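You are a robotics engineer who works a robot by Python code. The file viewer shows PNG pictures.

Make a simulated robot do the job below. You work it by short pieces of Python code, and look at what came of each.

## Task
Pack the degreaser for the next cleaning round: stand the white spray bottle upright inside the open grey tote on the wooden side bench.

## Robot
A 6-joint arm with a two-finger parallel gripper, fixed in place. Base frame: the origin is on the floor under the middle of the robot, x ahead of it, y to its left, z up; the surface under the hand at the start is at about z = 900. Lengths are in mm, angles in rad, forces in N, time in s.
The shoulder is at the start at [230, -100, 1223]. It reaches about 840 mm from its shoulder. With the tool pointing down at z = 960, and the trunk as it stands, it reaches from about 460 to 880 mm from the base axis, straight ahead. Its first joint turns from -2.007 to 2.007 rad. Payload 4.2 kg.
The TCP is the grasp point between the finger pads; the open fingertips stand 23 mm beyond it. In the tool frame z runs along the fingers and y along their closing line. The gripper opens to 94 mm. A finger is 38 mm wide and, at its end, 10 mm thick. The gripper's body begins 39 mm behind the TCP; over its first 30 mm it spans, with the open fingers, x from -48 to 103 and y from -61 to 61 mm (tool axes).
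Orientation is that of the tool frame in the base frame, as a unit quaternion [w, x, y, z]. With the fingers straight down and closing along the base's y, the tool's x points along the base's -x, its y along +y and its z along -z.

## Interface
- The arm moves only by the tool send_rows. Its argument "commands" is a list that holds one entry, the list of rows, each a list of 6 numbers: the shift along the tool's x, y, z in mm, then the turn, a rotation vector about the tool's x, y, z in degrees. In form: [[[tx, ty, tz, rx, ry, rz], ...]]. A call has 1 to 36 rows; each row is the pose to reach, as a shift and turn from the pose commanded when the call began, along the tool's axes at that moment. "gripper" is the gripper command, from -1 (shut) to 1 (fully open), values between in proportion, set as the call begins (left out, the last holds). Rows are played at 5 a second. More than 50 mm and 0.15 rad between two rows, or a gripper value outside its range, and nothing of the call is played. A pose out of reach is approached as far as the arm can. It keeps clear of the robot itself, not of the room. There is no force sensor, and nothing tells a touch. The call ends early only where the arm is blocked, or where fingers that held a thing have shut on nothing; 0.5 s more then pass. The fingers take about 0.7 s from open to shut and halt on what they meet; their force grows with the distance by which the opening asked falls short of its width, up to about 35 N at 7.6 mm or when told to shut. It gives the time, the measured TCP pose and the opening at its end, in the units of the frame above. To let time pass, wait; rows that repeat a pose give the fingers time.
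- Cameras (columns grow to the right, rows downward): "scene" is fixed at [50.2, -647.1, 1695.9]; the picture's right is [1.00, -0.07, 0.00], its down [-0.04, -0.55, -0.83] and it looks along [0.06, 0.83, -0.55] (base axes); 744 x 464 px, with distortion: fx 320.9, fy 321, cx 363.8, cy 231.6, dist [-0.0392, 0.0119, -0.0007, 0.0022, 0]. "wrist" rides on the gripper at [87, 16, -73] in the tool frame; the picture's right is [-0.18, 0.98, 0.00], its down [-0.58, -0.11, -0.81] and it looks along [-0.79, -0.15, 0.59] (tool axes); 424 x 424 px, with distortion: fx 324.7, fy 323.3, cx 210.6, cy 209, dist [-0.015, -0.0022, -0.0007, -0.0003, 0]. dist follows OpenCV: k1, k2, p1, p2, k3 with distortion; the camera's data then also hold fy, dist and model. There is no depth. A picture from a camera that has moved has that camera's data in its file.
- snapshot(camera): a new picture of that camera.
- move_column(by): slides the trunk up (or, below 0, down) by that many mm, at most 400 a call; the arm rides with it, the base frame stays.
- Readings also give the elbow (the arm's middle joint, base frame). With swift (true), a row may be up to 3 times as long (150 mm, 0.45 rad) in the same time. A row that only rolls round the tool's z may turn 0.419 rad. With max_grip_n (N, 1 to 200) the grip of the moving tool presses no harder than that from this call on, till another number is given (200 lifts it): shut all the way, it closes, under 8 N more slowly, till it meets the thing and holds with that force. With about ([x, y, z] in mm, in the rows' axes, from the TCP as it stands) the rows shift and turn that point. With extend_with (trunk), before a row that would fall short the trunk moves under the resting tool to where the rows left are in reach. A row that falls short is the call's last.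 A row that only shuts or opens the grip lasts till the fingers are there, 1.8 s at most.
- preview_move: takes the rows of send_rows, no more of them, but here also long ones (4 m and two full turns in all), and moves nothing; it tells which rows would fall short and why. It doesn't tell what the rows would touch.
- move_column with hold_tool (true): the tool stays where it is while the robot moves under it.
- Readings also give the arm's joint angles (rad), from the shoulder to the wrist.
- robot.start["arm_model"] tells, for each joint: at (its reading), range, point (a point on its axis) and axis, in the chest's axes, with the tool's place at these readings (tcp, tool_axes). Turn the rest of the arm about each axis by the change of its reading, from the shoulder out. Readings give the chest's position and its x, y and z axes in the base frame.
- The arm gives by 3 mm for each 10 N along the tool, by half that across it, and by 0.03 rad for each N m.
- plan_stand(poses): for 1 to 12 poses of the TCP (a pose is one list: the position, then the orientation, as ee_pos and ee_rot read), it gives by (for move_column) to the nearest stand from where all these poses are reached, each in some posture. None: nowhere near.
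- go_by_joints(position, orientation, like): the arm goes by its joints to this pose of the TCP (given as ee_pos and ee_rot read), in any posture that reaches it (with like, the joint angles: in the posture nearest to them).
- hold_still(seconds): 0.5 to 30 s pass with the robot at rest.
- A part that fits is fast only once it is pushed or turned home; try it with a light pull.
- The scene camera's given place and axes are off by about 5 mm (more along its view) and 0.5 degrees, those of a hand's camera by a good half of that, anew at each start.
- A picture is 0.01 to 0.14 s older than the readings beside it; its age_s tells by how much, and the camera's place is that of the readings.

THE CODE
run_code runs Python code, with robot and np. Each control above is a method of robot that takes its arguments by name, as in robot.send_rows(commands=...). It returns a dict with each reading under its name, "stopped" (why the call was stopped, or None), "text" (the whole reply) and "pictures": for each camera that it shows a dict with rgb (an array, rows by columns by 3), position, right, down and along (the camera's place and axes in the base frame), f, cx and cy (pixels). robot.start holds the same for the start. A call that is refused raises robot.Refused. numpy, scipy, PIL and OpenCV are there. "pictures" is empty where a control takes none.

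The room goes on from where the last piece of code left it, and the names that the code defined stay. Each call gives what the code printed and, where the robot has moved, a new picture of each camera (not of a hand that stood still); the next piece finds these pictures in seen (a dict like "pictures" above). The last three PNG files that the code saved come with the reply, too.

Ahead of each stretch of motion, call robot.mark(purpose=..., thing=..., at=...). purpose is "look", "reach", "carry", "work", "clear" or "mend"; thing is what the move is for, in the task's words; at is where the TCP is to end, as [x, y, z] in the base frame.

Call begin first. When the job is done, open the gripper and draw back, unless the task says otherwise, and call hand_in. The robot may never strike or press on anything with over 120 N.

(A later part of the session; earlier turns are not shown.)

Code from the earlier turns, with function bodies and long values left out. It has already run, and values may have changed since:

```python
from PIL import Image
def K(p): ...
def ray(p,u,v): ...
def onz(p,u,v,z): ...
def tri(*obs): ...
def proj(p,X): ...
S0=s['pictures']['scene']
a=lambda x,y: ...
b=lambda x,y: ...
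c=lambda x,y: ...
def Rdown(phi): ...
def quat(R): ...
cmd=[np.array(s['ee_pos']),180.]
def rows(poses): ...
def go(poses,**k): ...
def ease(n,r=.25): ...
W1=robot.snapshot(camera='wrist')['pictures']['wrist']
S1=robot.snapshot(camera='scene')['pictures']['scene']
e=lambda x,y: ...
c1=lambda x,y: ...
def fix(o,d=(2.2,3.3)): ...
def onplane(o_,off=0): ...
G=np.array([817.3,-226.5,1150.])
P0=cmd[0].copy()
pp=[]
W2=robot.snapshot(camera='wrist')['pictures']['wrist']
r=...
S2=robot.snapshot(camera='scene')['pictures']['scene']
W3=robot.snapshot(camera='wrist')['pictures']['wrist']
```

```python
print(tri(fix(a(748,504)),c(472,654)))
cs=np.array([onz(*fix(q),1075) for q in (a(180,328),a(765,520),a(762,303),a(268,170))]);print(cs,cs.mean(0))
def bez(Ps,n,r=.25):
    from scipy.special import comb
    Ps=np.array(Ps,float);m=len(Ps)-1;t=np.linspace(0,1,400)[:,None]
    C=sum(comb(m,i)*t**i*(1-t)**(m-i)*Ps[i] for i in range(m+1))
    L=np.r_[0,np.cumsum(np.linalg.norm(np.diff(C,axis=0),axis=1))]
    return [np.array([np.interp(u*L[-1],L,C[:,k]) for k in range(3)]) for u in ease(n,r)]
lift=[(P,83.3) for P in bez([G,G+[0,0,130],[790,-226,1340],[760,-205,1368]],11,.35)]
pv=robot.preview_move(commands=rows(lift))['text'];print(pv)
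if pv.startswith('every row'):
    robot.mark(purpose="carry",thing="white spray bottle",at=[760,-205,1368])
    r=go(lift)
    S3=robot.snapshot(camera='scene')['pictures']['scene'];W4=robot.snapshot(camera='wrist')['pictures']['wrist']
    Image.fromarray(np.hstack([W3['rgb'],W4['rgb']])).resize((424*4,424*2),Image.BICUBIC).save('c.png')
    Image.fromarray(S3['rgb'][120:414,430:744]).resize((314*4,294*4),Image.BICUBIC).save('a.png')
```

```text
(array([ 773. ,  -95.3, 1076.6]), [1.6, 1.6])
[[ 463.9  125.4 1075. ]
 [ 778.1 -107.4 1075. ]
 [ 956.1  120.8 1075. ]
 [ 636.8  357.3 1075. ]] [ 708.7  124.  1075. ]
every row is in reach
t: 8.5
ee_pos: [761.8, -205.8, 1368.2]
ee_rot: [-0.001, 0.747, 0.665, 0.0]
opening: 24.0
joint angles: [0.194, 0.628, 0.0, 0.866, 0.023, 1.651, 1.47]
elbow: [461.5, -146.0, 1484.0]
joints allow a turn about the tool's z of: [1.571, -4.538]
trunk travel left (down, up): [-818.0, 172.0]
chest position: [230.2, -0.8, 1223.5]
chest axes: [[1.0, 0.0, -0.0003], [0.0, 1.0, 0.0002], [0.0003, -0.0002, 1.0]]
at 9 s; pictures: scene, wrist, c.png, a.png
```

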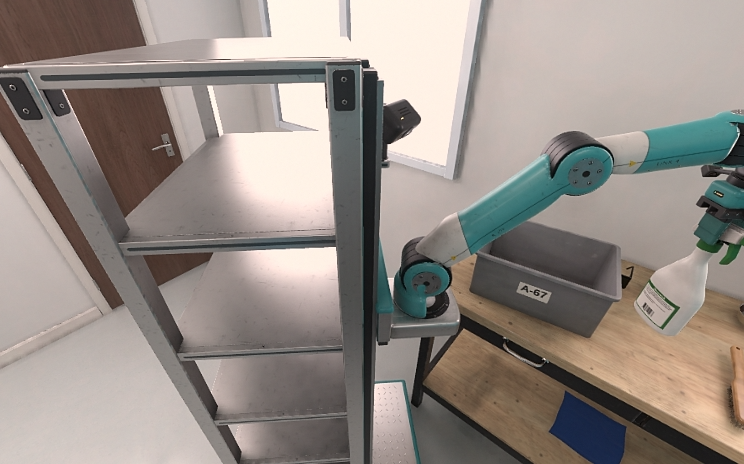

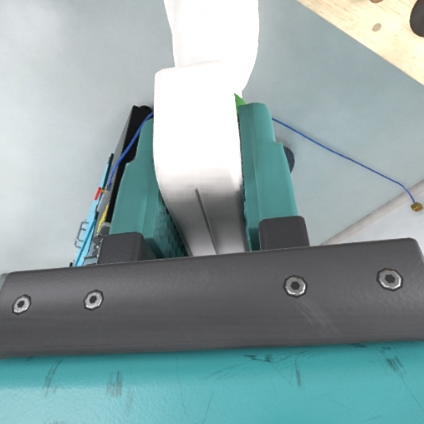

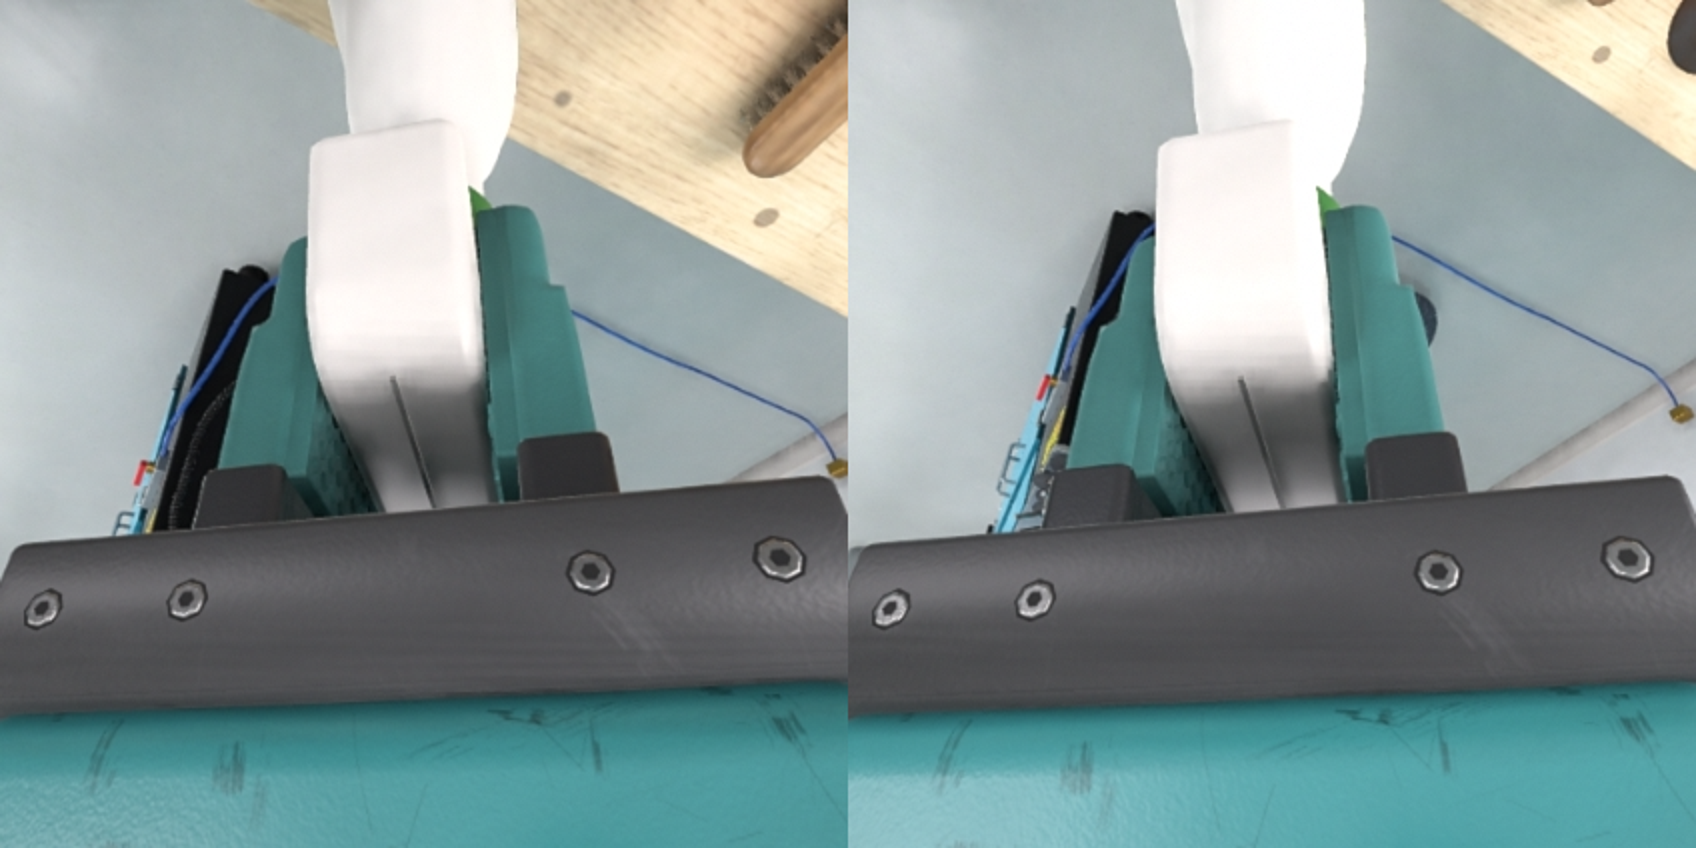

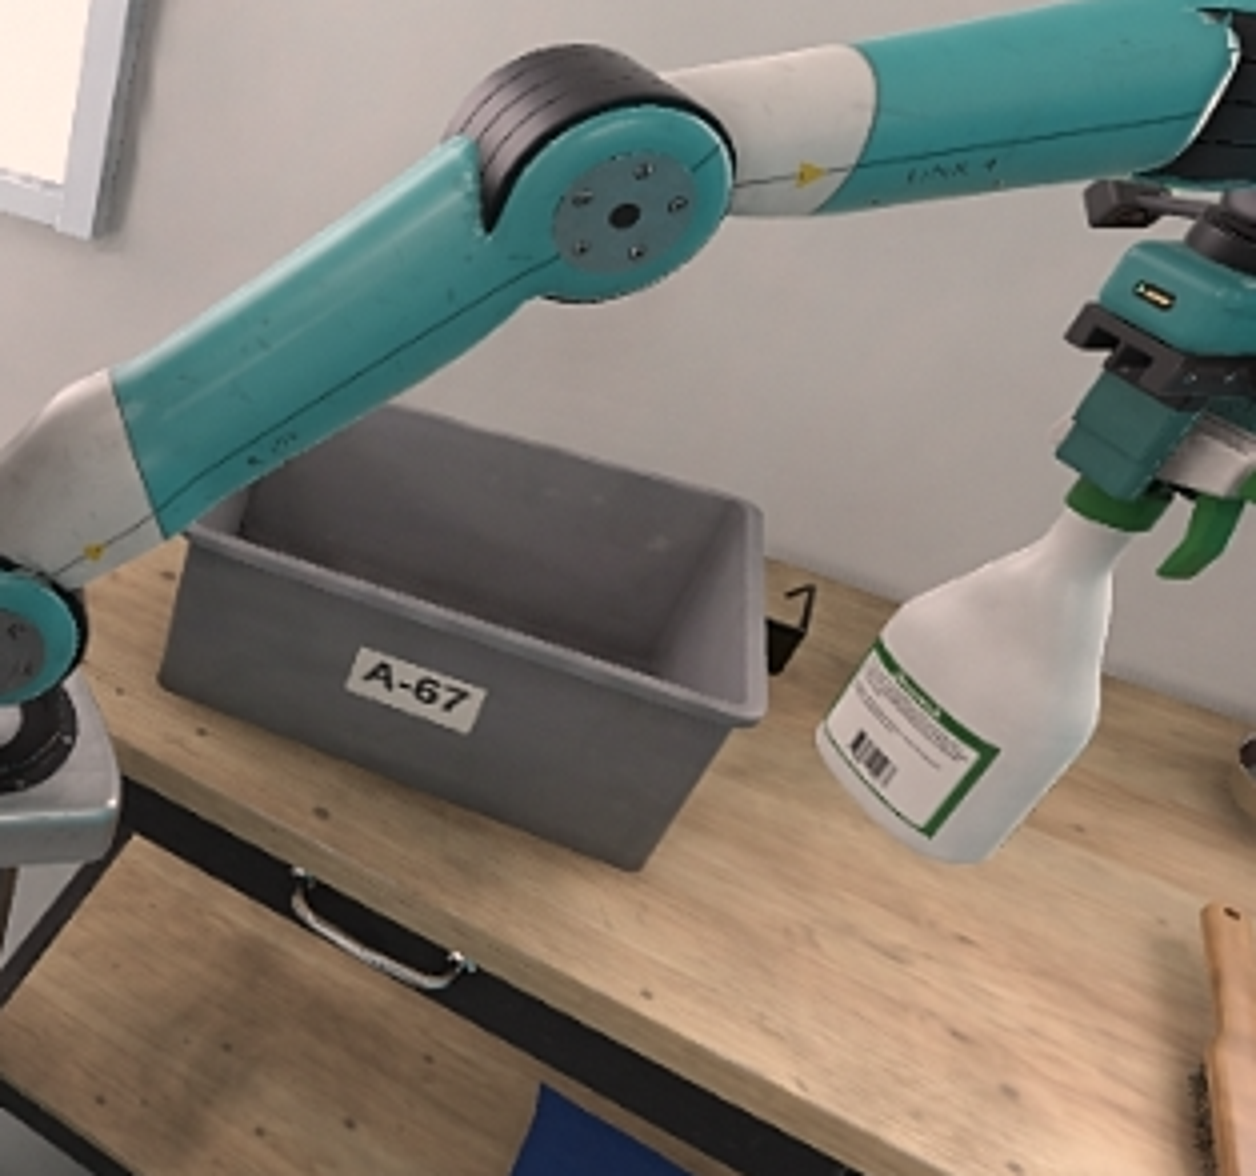

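```python
def along(C,n,r=.25):
    C=np.array(C);L=np.r_[0,np.cumsum(np.linalg.norm(np.diff(C,axis=0),axis=1))]
    return [np.array([np.interp(u*L[-1],L,C[:,k]) for k in range(3)]) for u in ease(n,r)]
A_=np.array([722,35,1368.]);B_=np.array([708,124,1368.]);C_=np.array([708,124,1285.])
curve=[cmd[0]]+[(1-t)**2*A_+2*t*(1-t)*B_+t*t*C_ for t in np.linspace(0,1,40)]+[np.array([708,124,1163.])]
car=[(P,83.3) for P in along(curve,22,.28)]
pv=robot.preview_move(commands=rows(car))['text'];print(pv)
if pv.startswith('every row'):
    robot.mark(purpose="carry",thing="white spray bottle",at=[708,124,1152])
    r=go(car)
    S4=robot.snapshot(camera='scene')['pictures']['scene'];W5=robot.snapshot(camera='wrist')['pictures']['wrist']
    Image.fromarray(W5['rgb']).resize((424*3,424*3),Image.BICUBIC).save('c.png')
    Image.fromarray(S4['rgb'][120:414,430:744]).resize((314*4,294*4),Image.BICUBIC).save('a.png')
```

```text
every row is in reach
t: 13.3
ee_pos: [707.6, 124.3, 1160.9]
ee_rot: [-0.001, 0.747, 0.665, 0.0]
opening: 24.0
joint angles: [-0.438, 0.67, 0.0, 1.466, -0.005, 1.005, 2.129]
elbow: [452.3, 7.7, 1472.7]
joints allow a turn about the tool's z of: [0.873, -5.061]
trunk travel left (down, up): [-818.0, 172.0]
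chest position: [230.3, -0.5, 1223.6]
chest axes: [[1.0, 0.0, -0.0004], [0.0, 1.0, -0.0001], [0.0004, 0.0001, 1.0]]
at 13 s; pictures: scene, wrist, c.png, a.png
```

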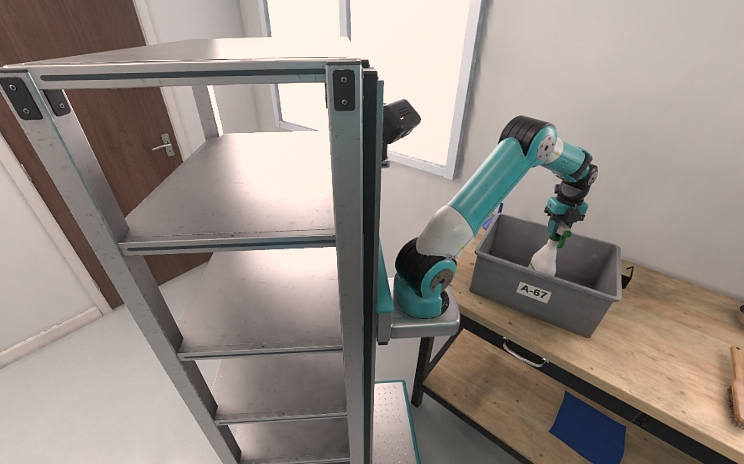

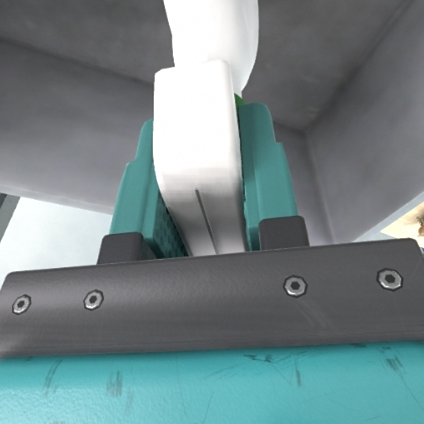

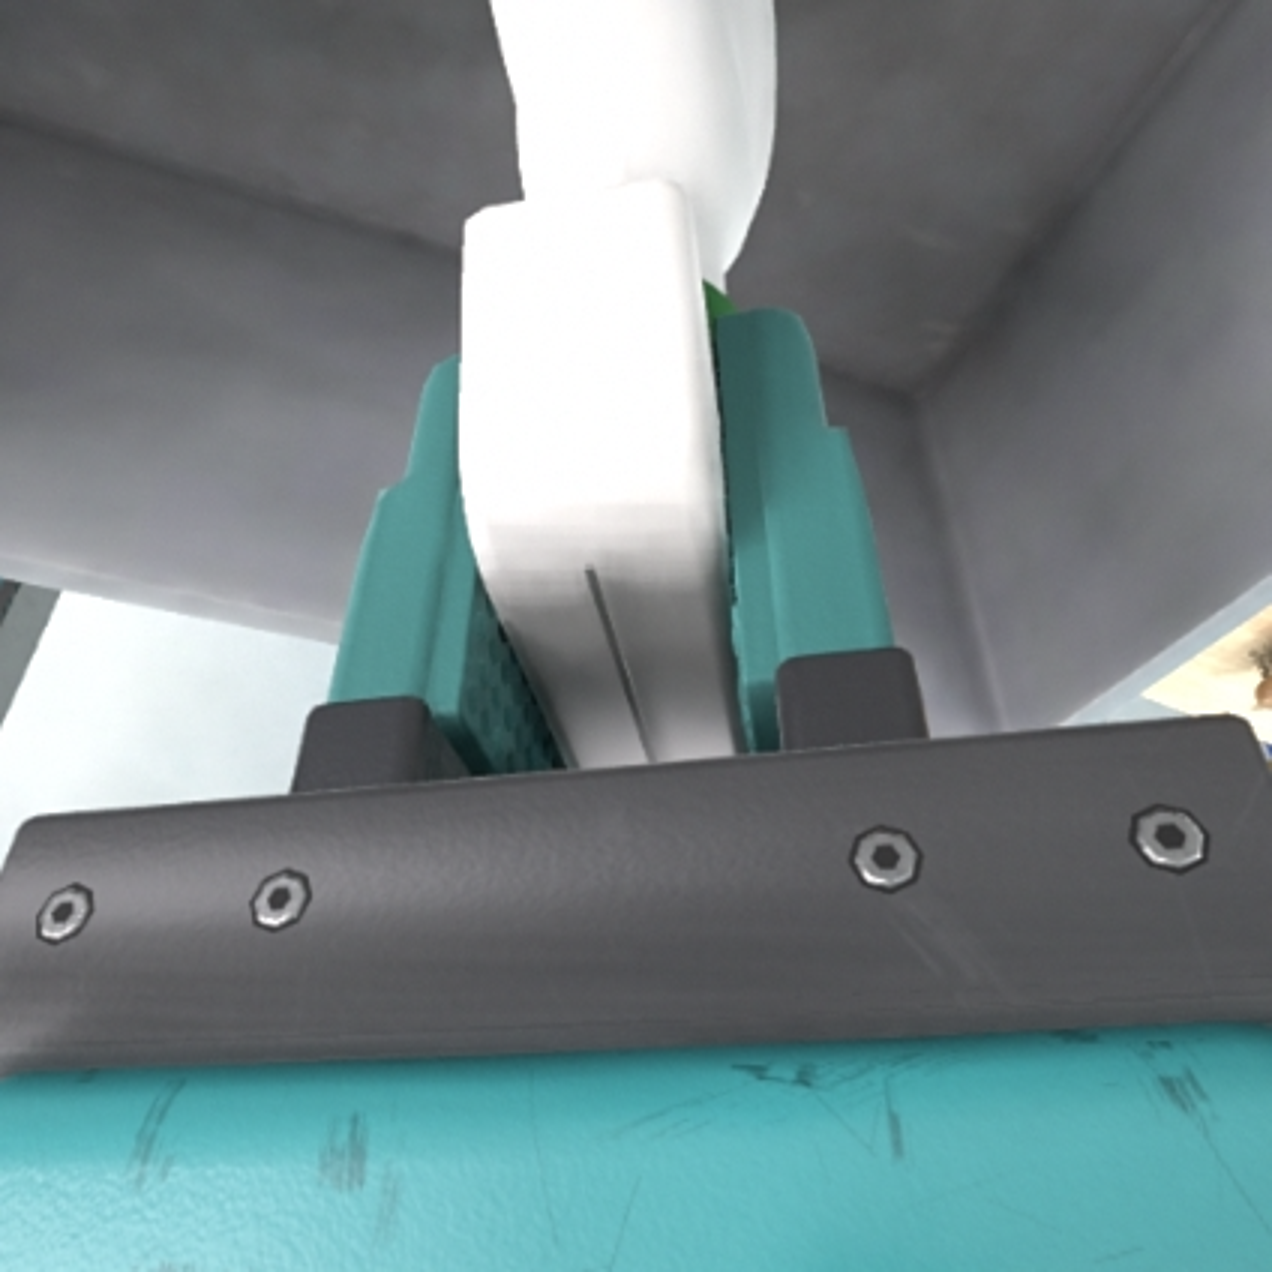

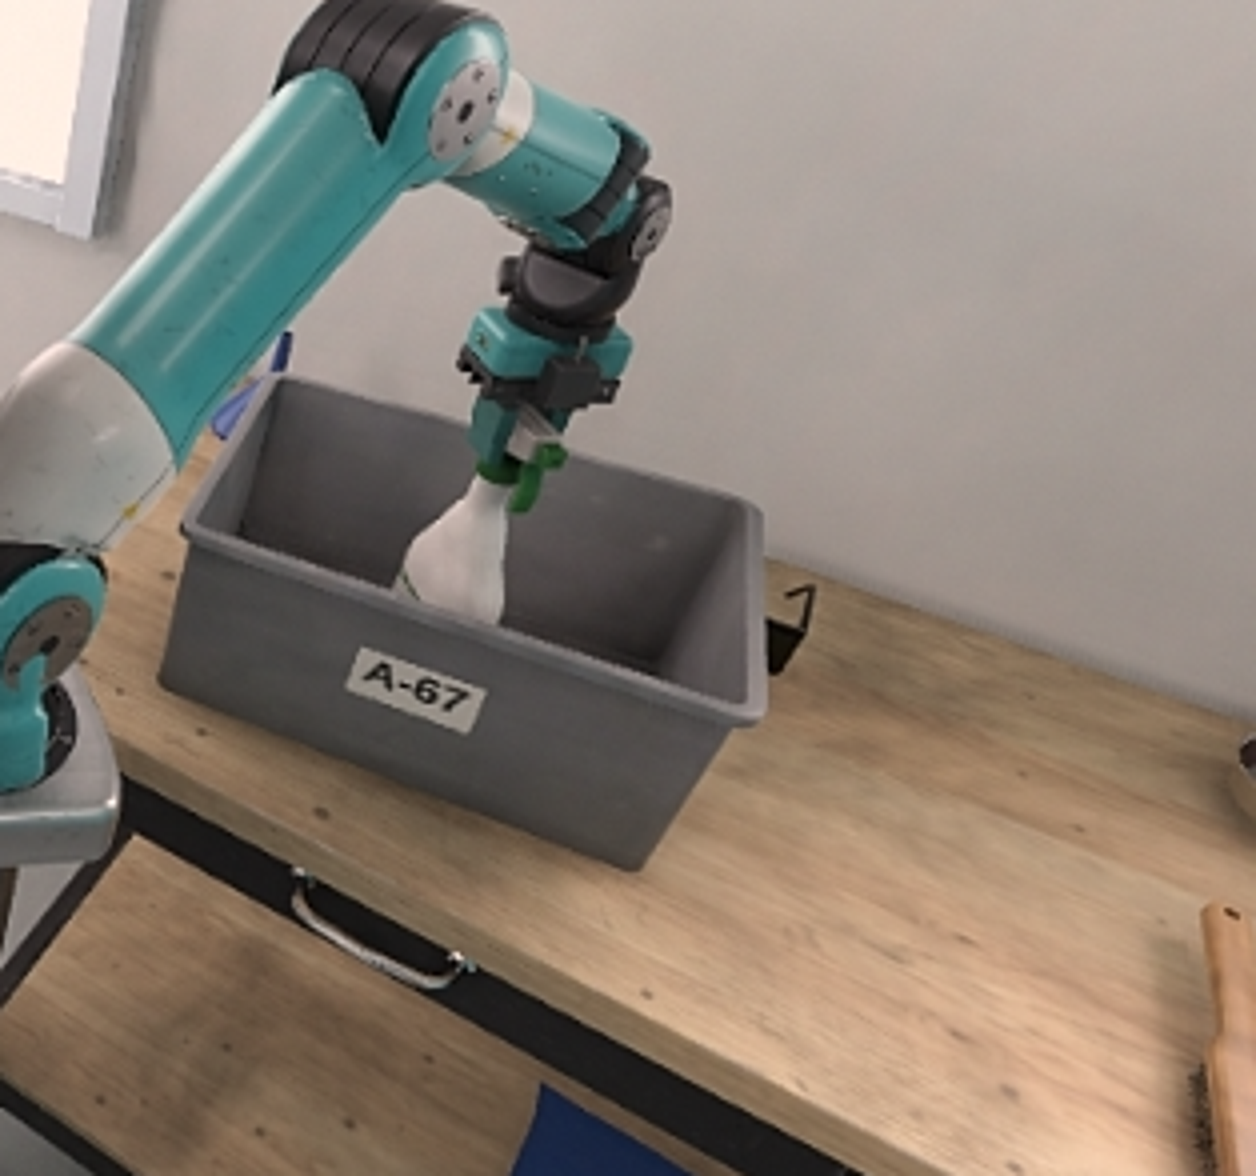

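```python
r=go([([708,124,z],83.3) for z in (1159,1155.5,1153,1151.5)])
W6=robot.snapshot(camera='wrist')['pictures']['wrist']
Image.fromarray(np.hstack([W5['rgb'],W6['rgb']])).resize((424*4,424*2),Image.BICUBIC).save('c.png')
```

```text
t: 14.2
ee_pos: [707.5, 122.1, 1153.4]
ee_rot: [0.0, 0.747, 0.665, 0.0]
opening: 24.0
joint angles: [-0.438, 0.681, 0.0, 1.477, -0.002, 0.983, 2.126]
elbow: [457.2, 2.8, 1469.5]
joints allow a turn about the tool's z of: [0.873, -5.061]
trunk travel left (down, up): [-818.0, 172.0]
chest position: [230.0, -0.6, 1223.8]
chest axes: [[1.0, 0.0, -0.0001], [0.0, 1.0, 0.0], [0.0001, 0.0, 1.0]]
at 14 s; pictures: scene, wrist, c.png
```

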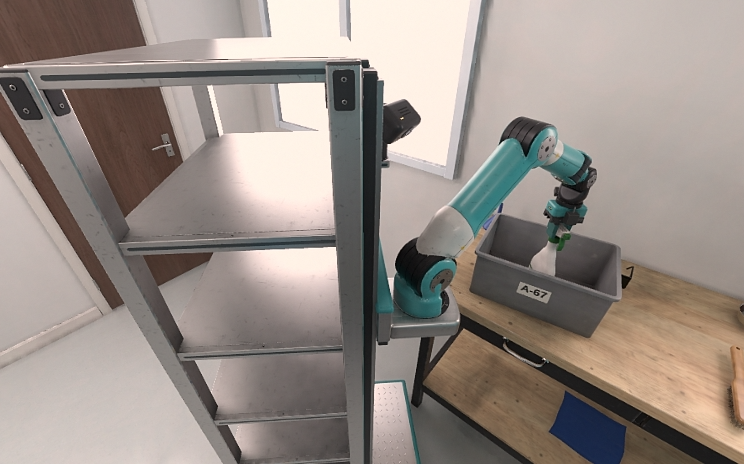

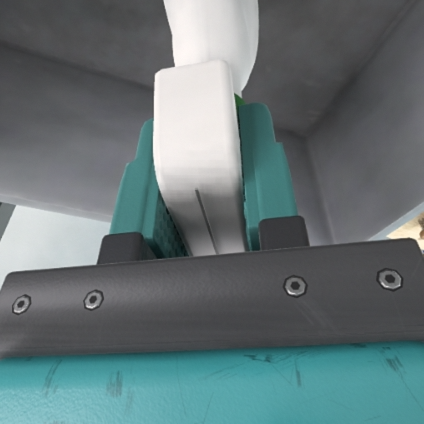

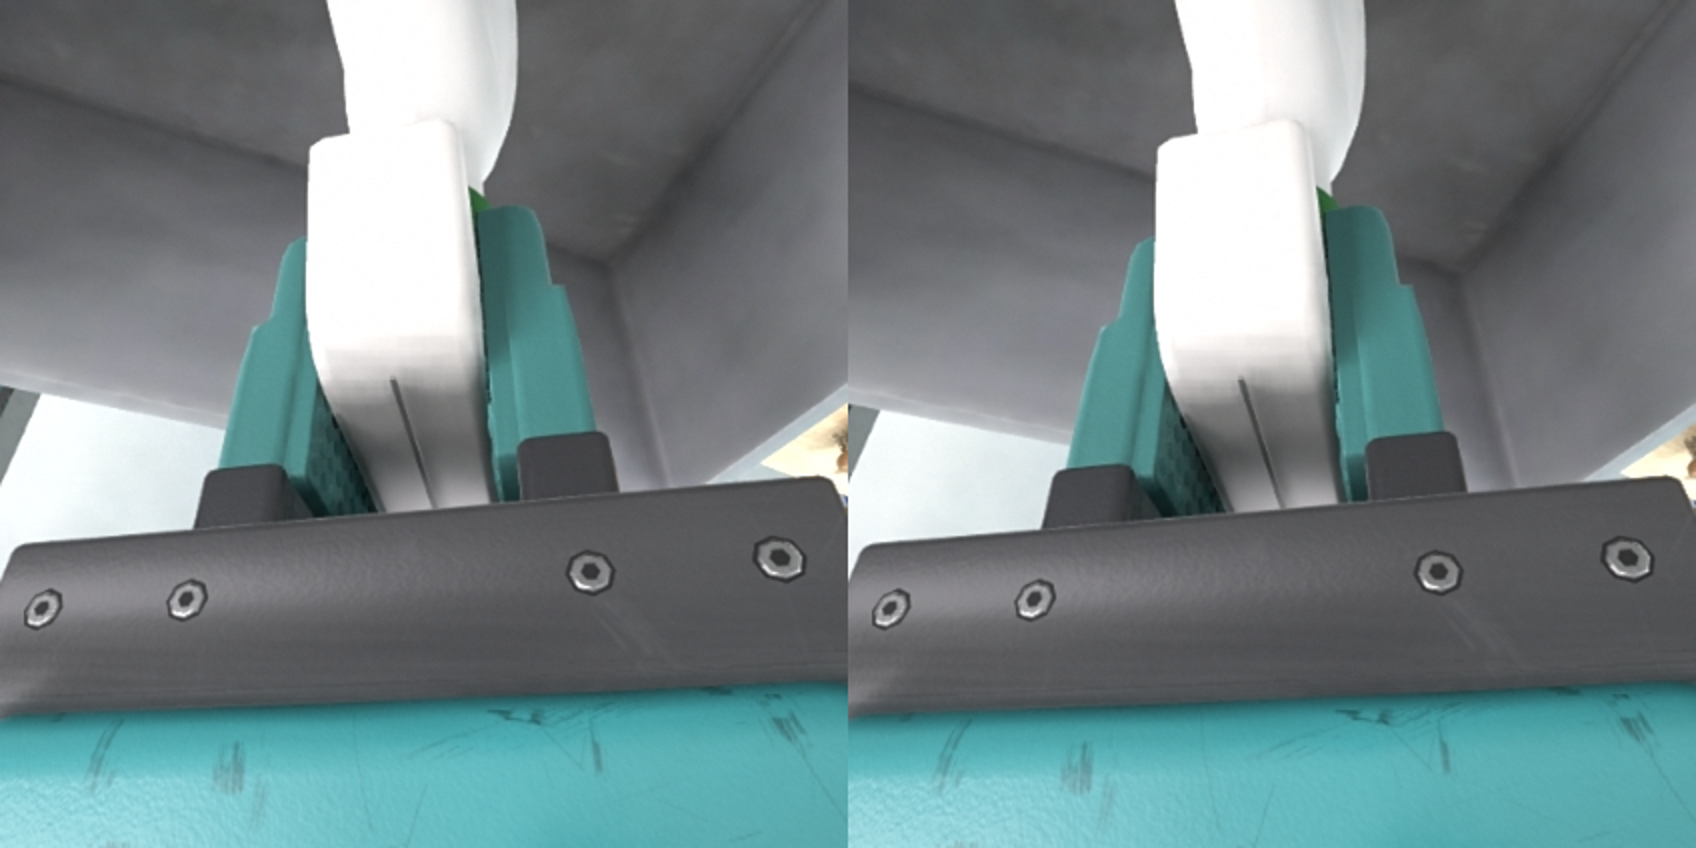

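```python
robot.mark(purpose="clear",thing="white spray bottle",at=[708,150,1290])
r=go([(cmd[0].copy(),83.3)],gripper=1)
W7=robot.snapshot(camera='wrist')['pictures']['wrist']
if r['opening']>70:
    r=go([(P,83.3) for P in bez([cmd[0],[708,124,1235],[708,150,1290]],7,.35)])
S5=robot.snapshot(camera='scene')['pictures']['scene'];W8=robot.snapshot(camera='wrist')['pictures']['wrist']
Image.fromarray(np.hstack([W7['rgb'],W8['rgb']])).resize((424*4,424*2),Image.BICUBIC).save('c.png')
Image.fromarray(S5['rgb'][170:464,430:744]).resize((314*4,294*4),Image.BICUBIC).save('a.png')
```

```text
t: 15.2
ee_pos: [707.2, 124.5, 1151.1]
ee_rot: [0.0, 0.747, 0.665, 0.0]
opening: 94.0
joint angles: [-0.438, 0.686, 0.0, 1.478, -0.002, 0.977, 2.126]
elbow: [454.2, 6.4, 1473.2]
joints allow a turn about the tool's z of: [0.873, -5.061]
trunk travel left (down, up): [-818.0, 172.0]
chest position: [230.0, -0.6, 1223.7]
chest axes: [[1.0, 0.0, -0.0001], [0.0, 1.0, 0.0], [0.0001, 0.0, 1.0]]
t: 17.1
ee_pos: [706.8, 149.2, 1289.2]
ee_rot: [0.0, 0.747, 0.665, 0.0]
opening: 94.0
joint angles: [-0.482, 0.597, 0.0, 1.176, -0.003, 1.368, 2.171]
elbow: [432.8, 5.8, 1492.6]
joints allow a turn about the tool's z of: [0.873, -5.061]
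trunk travel left (down, up): [-818.0, 172.0]
chest position: [229.9, -0.7, 1223.7]
chest axes: [[1.0, 0.0, 0.0], [0.0, 1.0, 0.0], [0.0, 0.0, 1.0]]
at 17 s; pictures: scene, wrist, c.png, a.png
```

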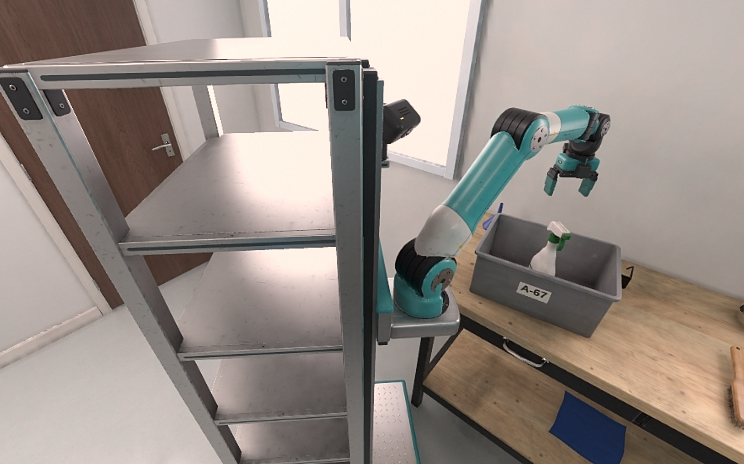

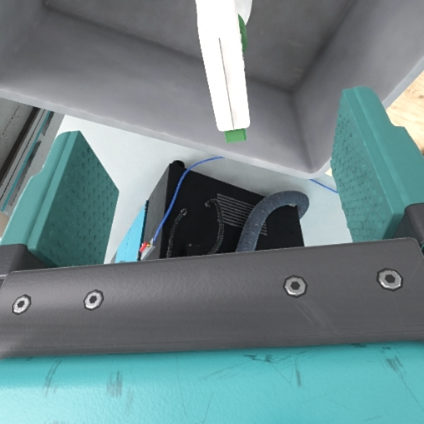

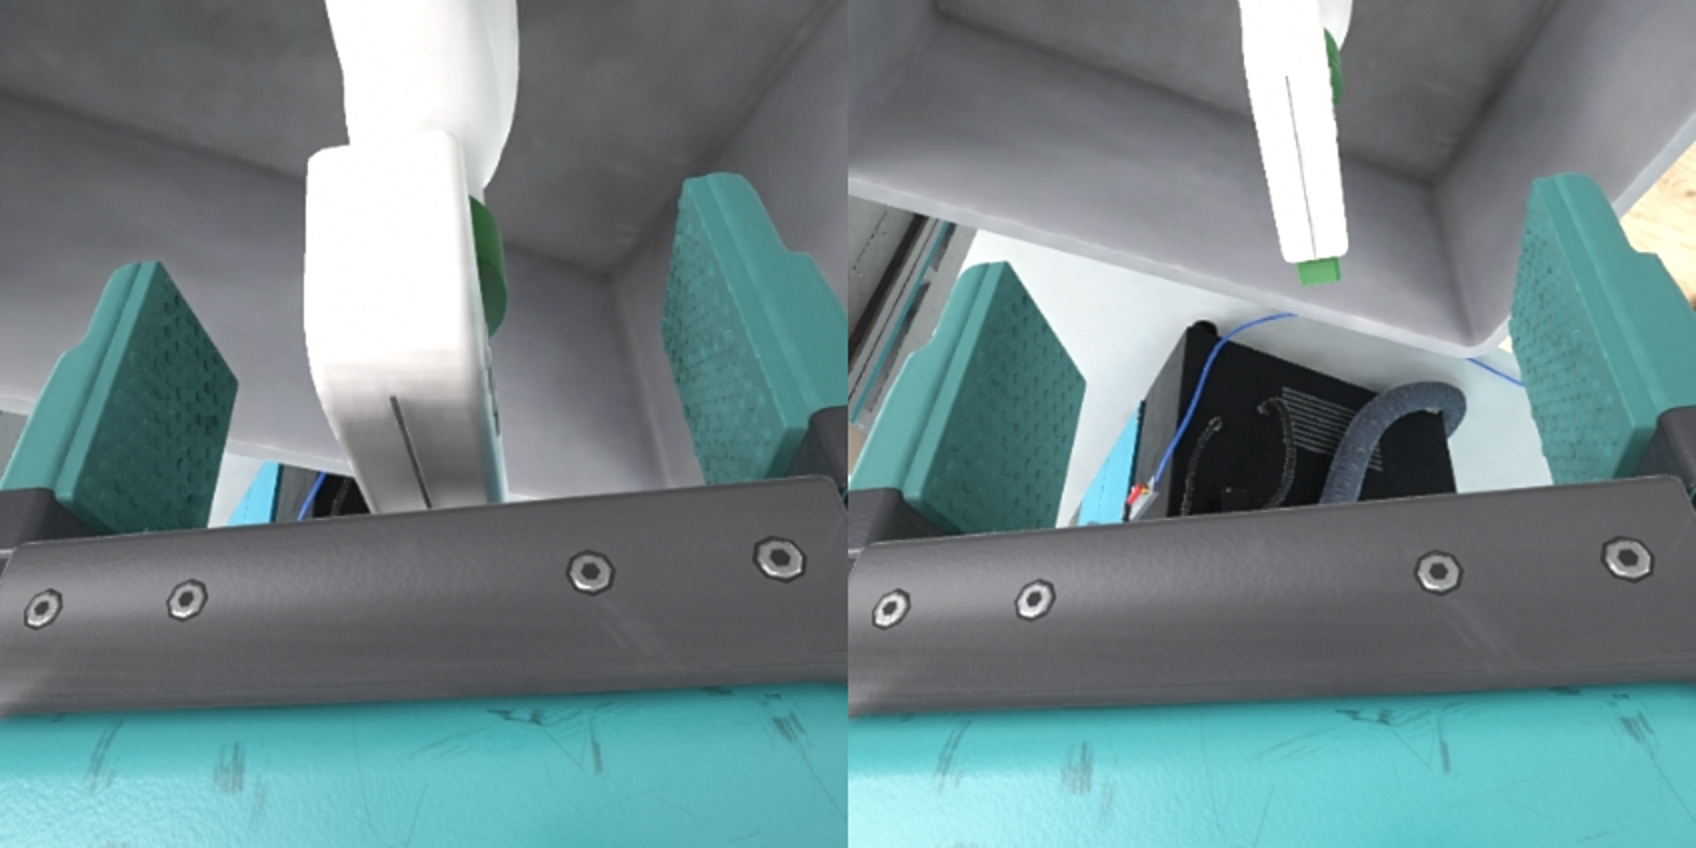

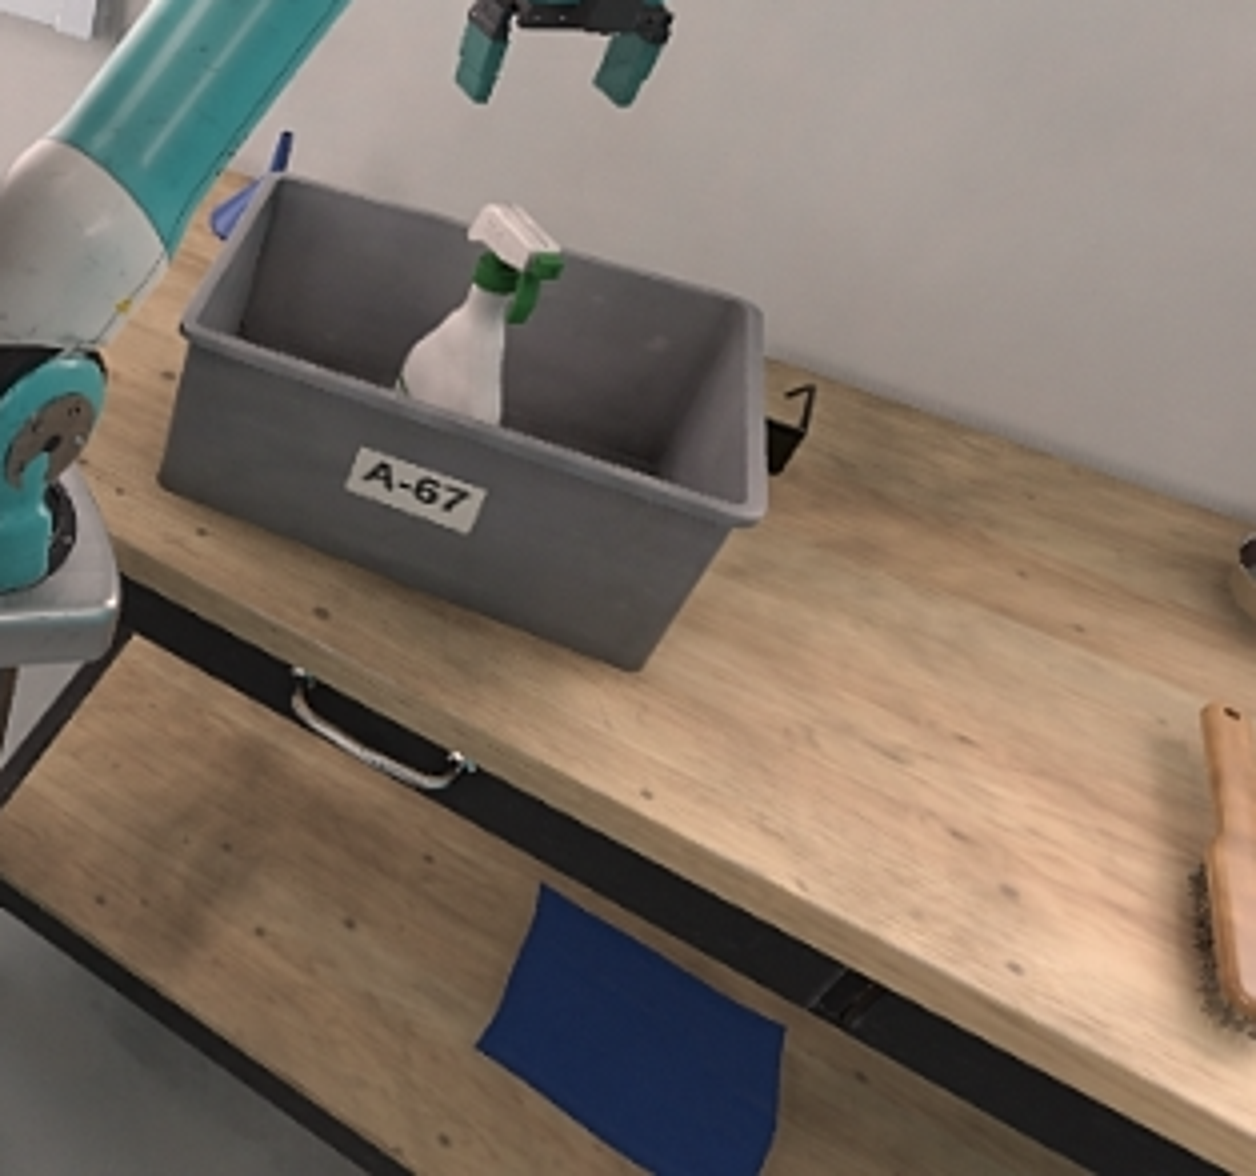

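Request:
hand_in()

```text
Handed in.
```

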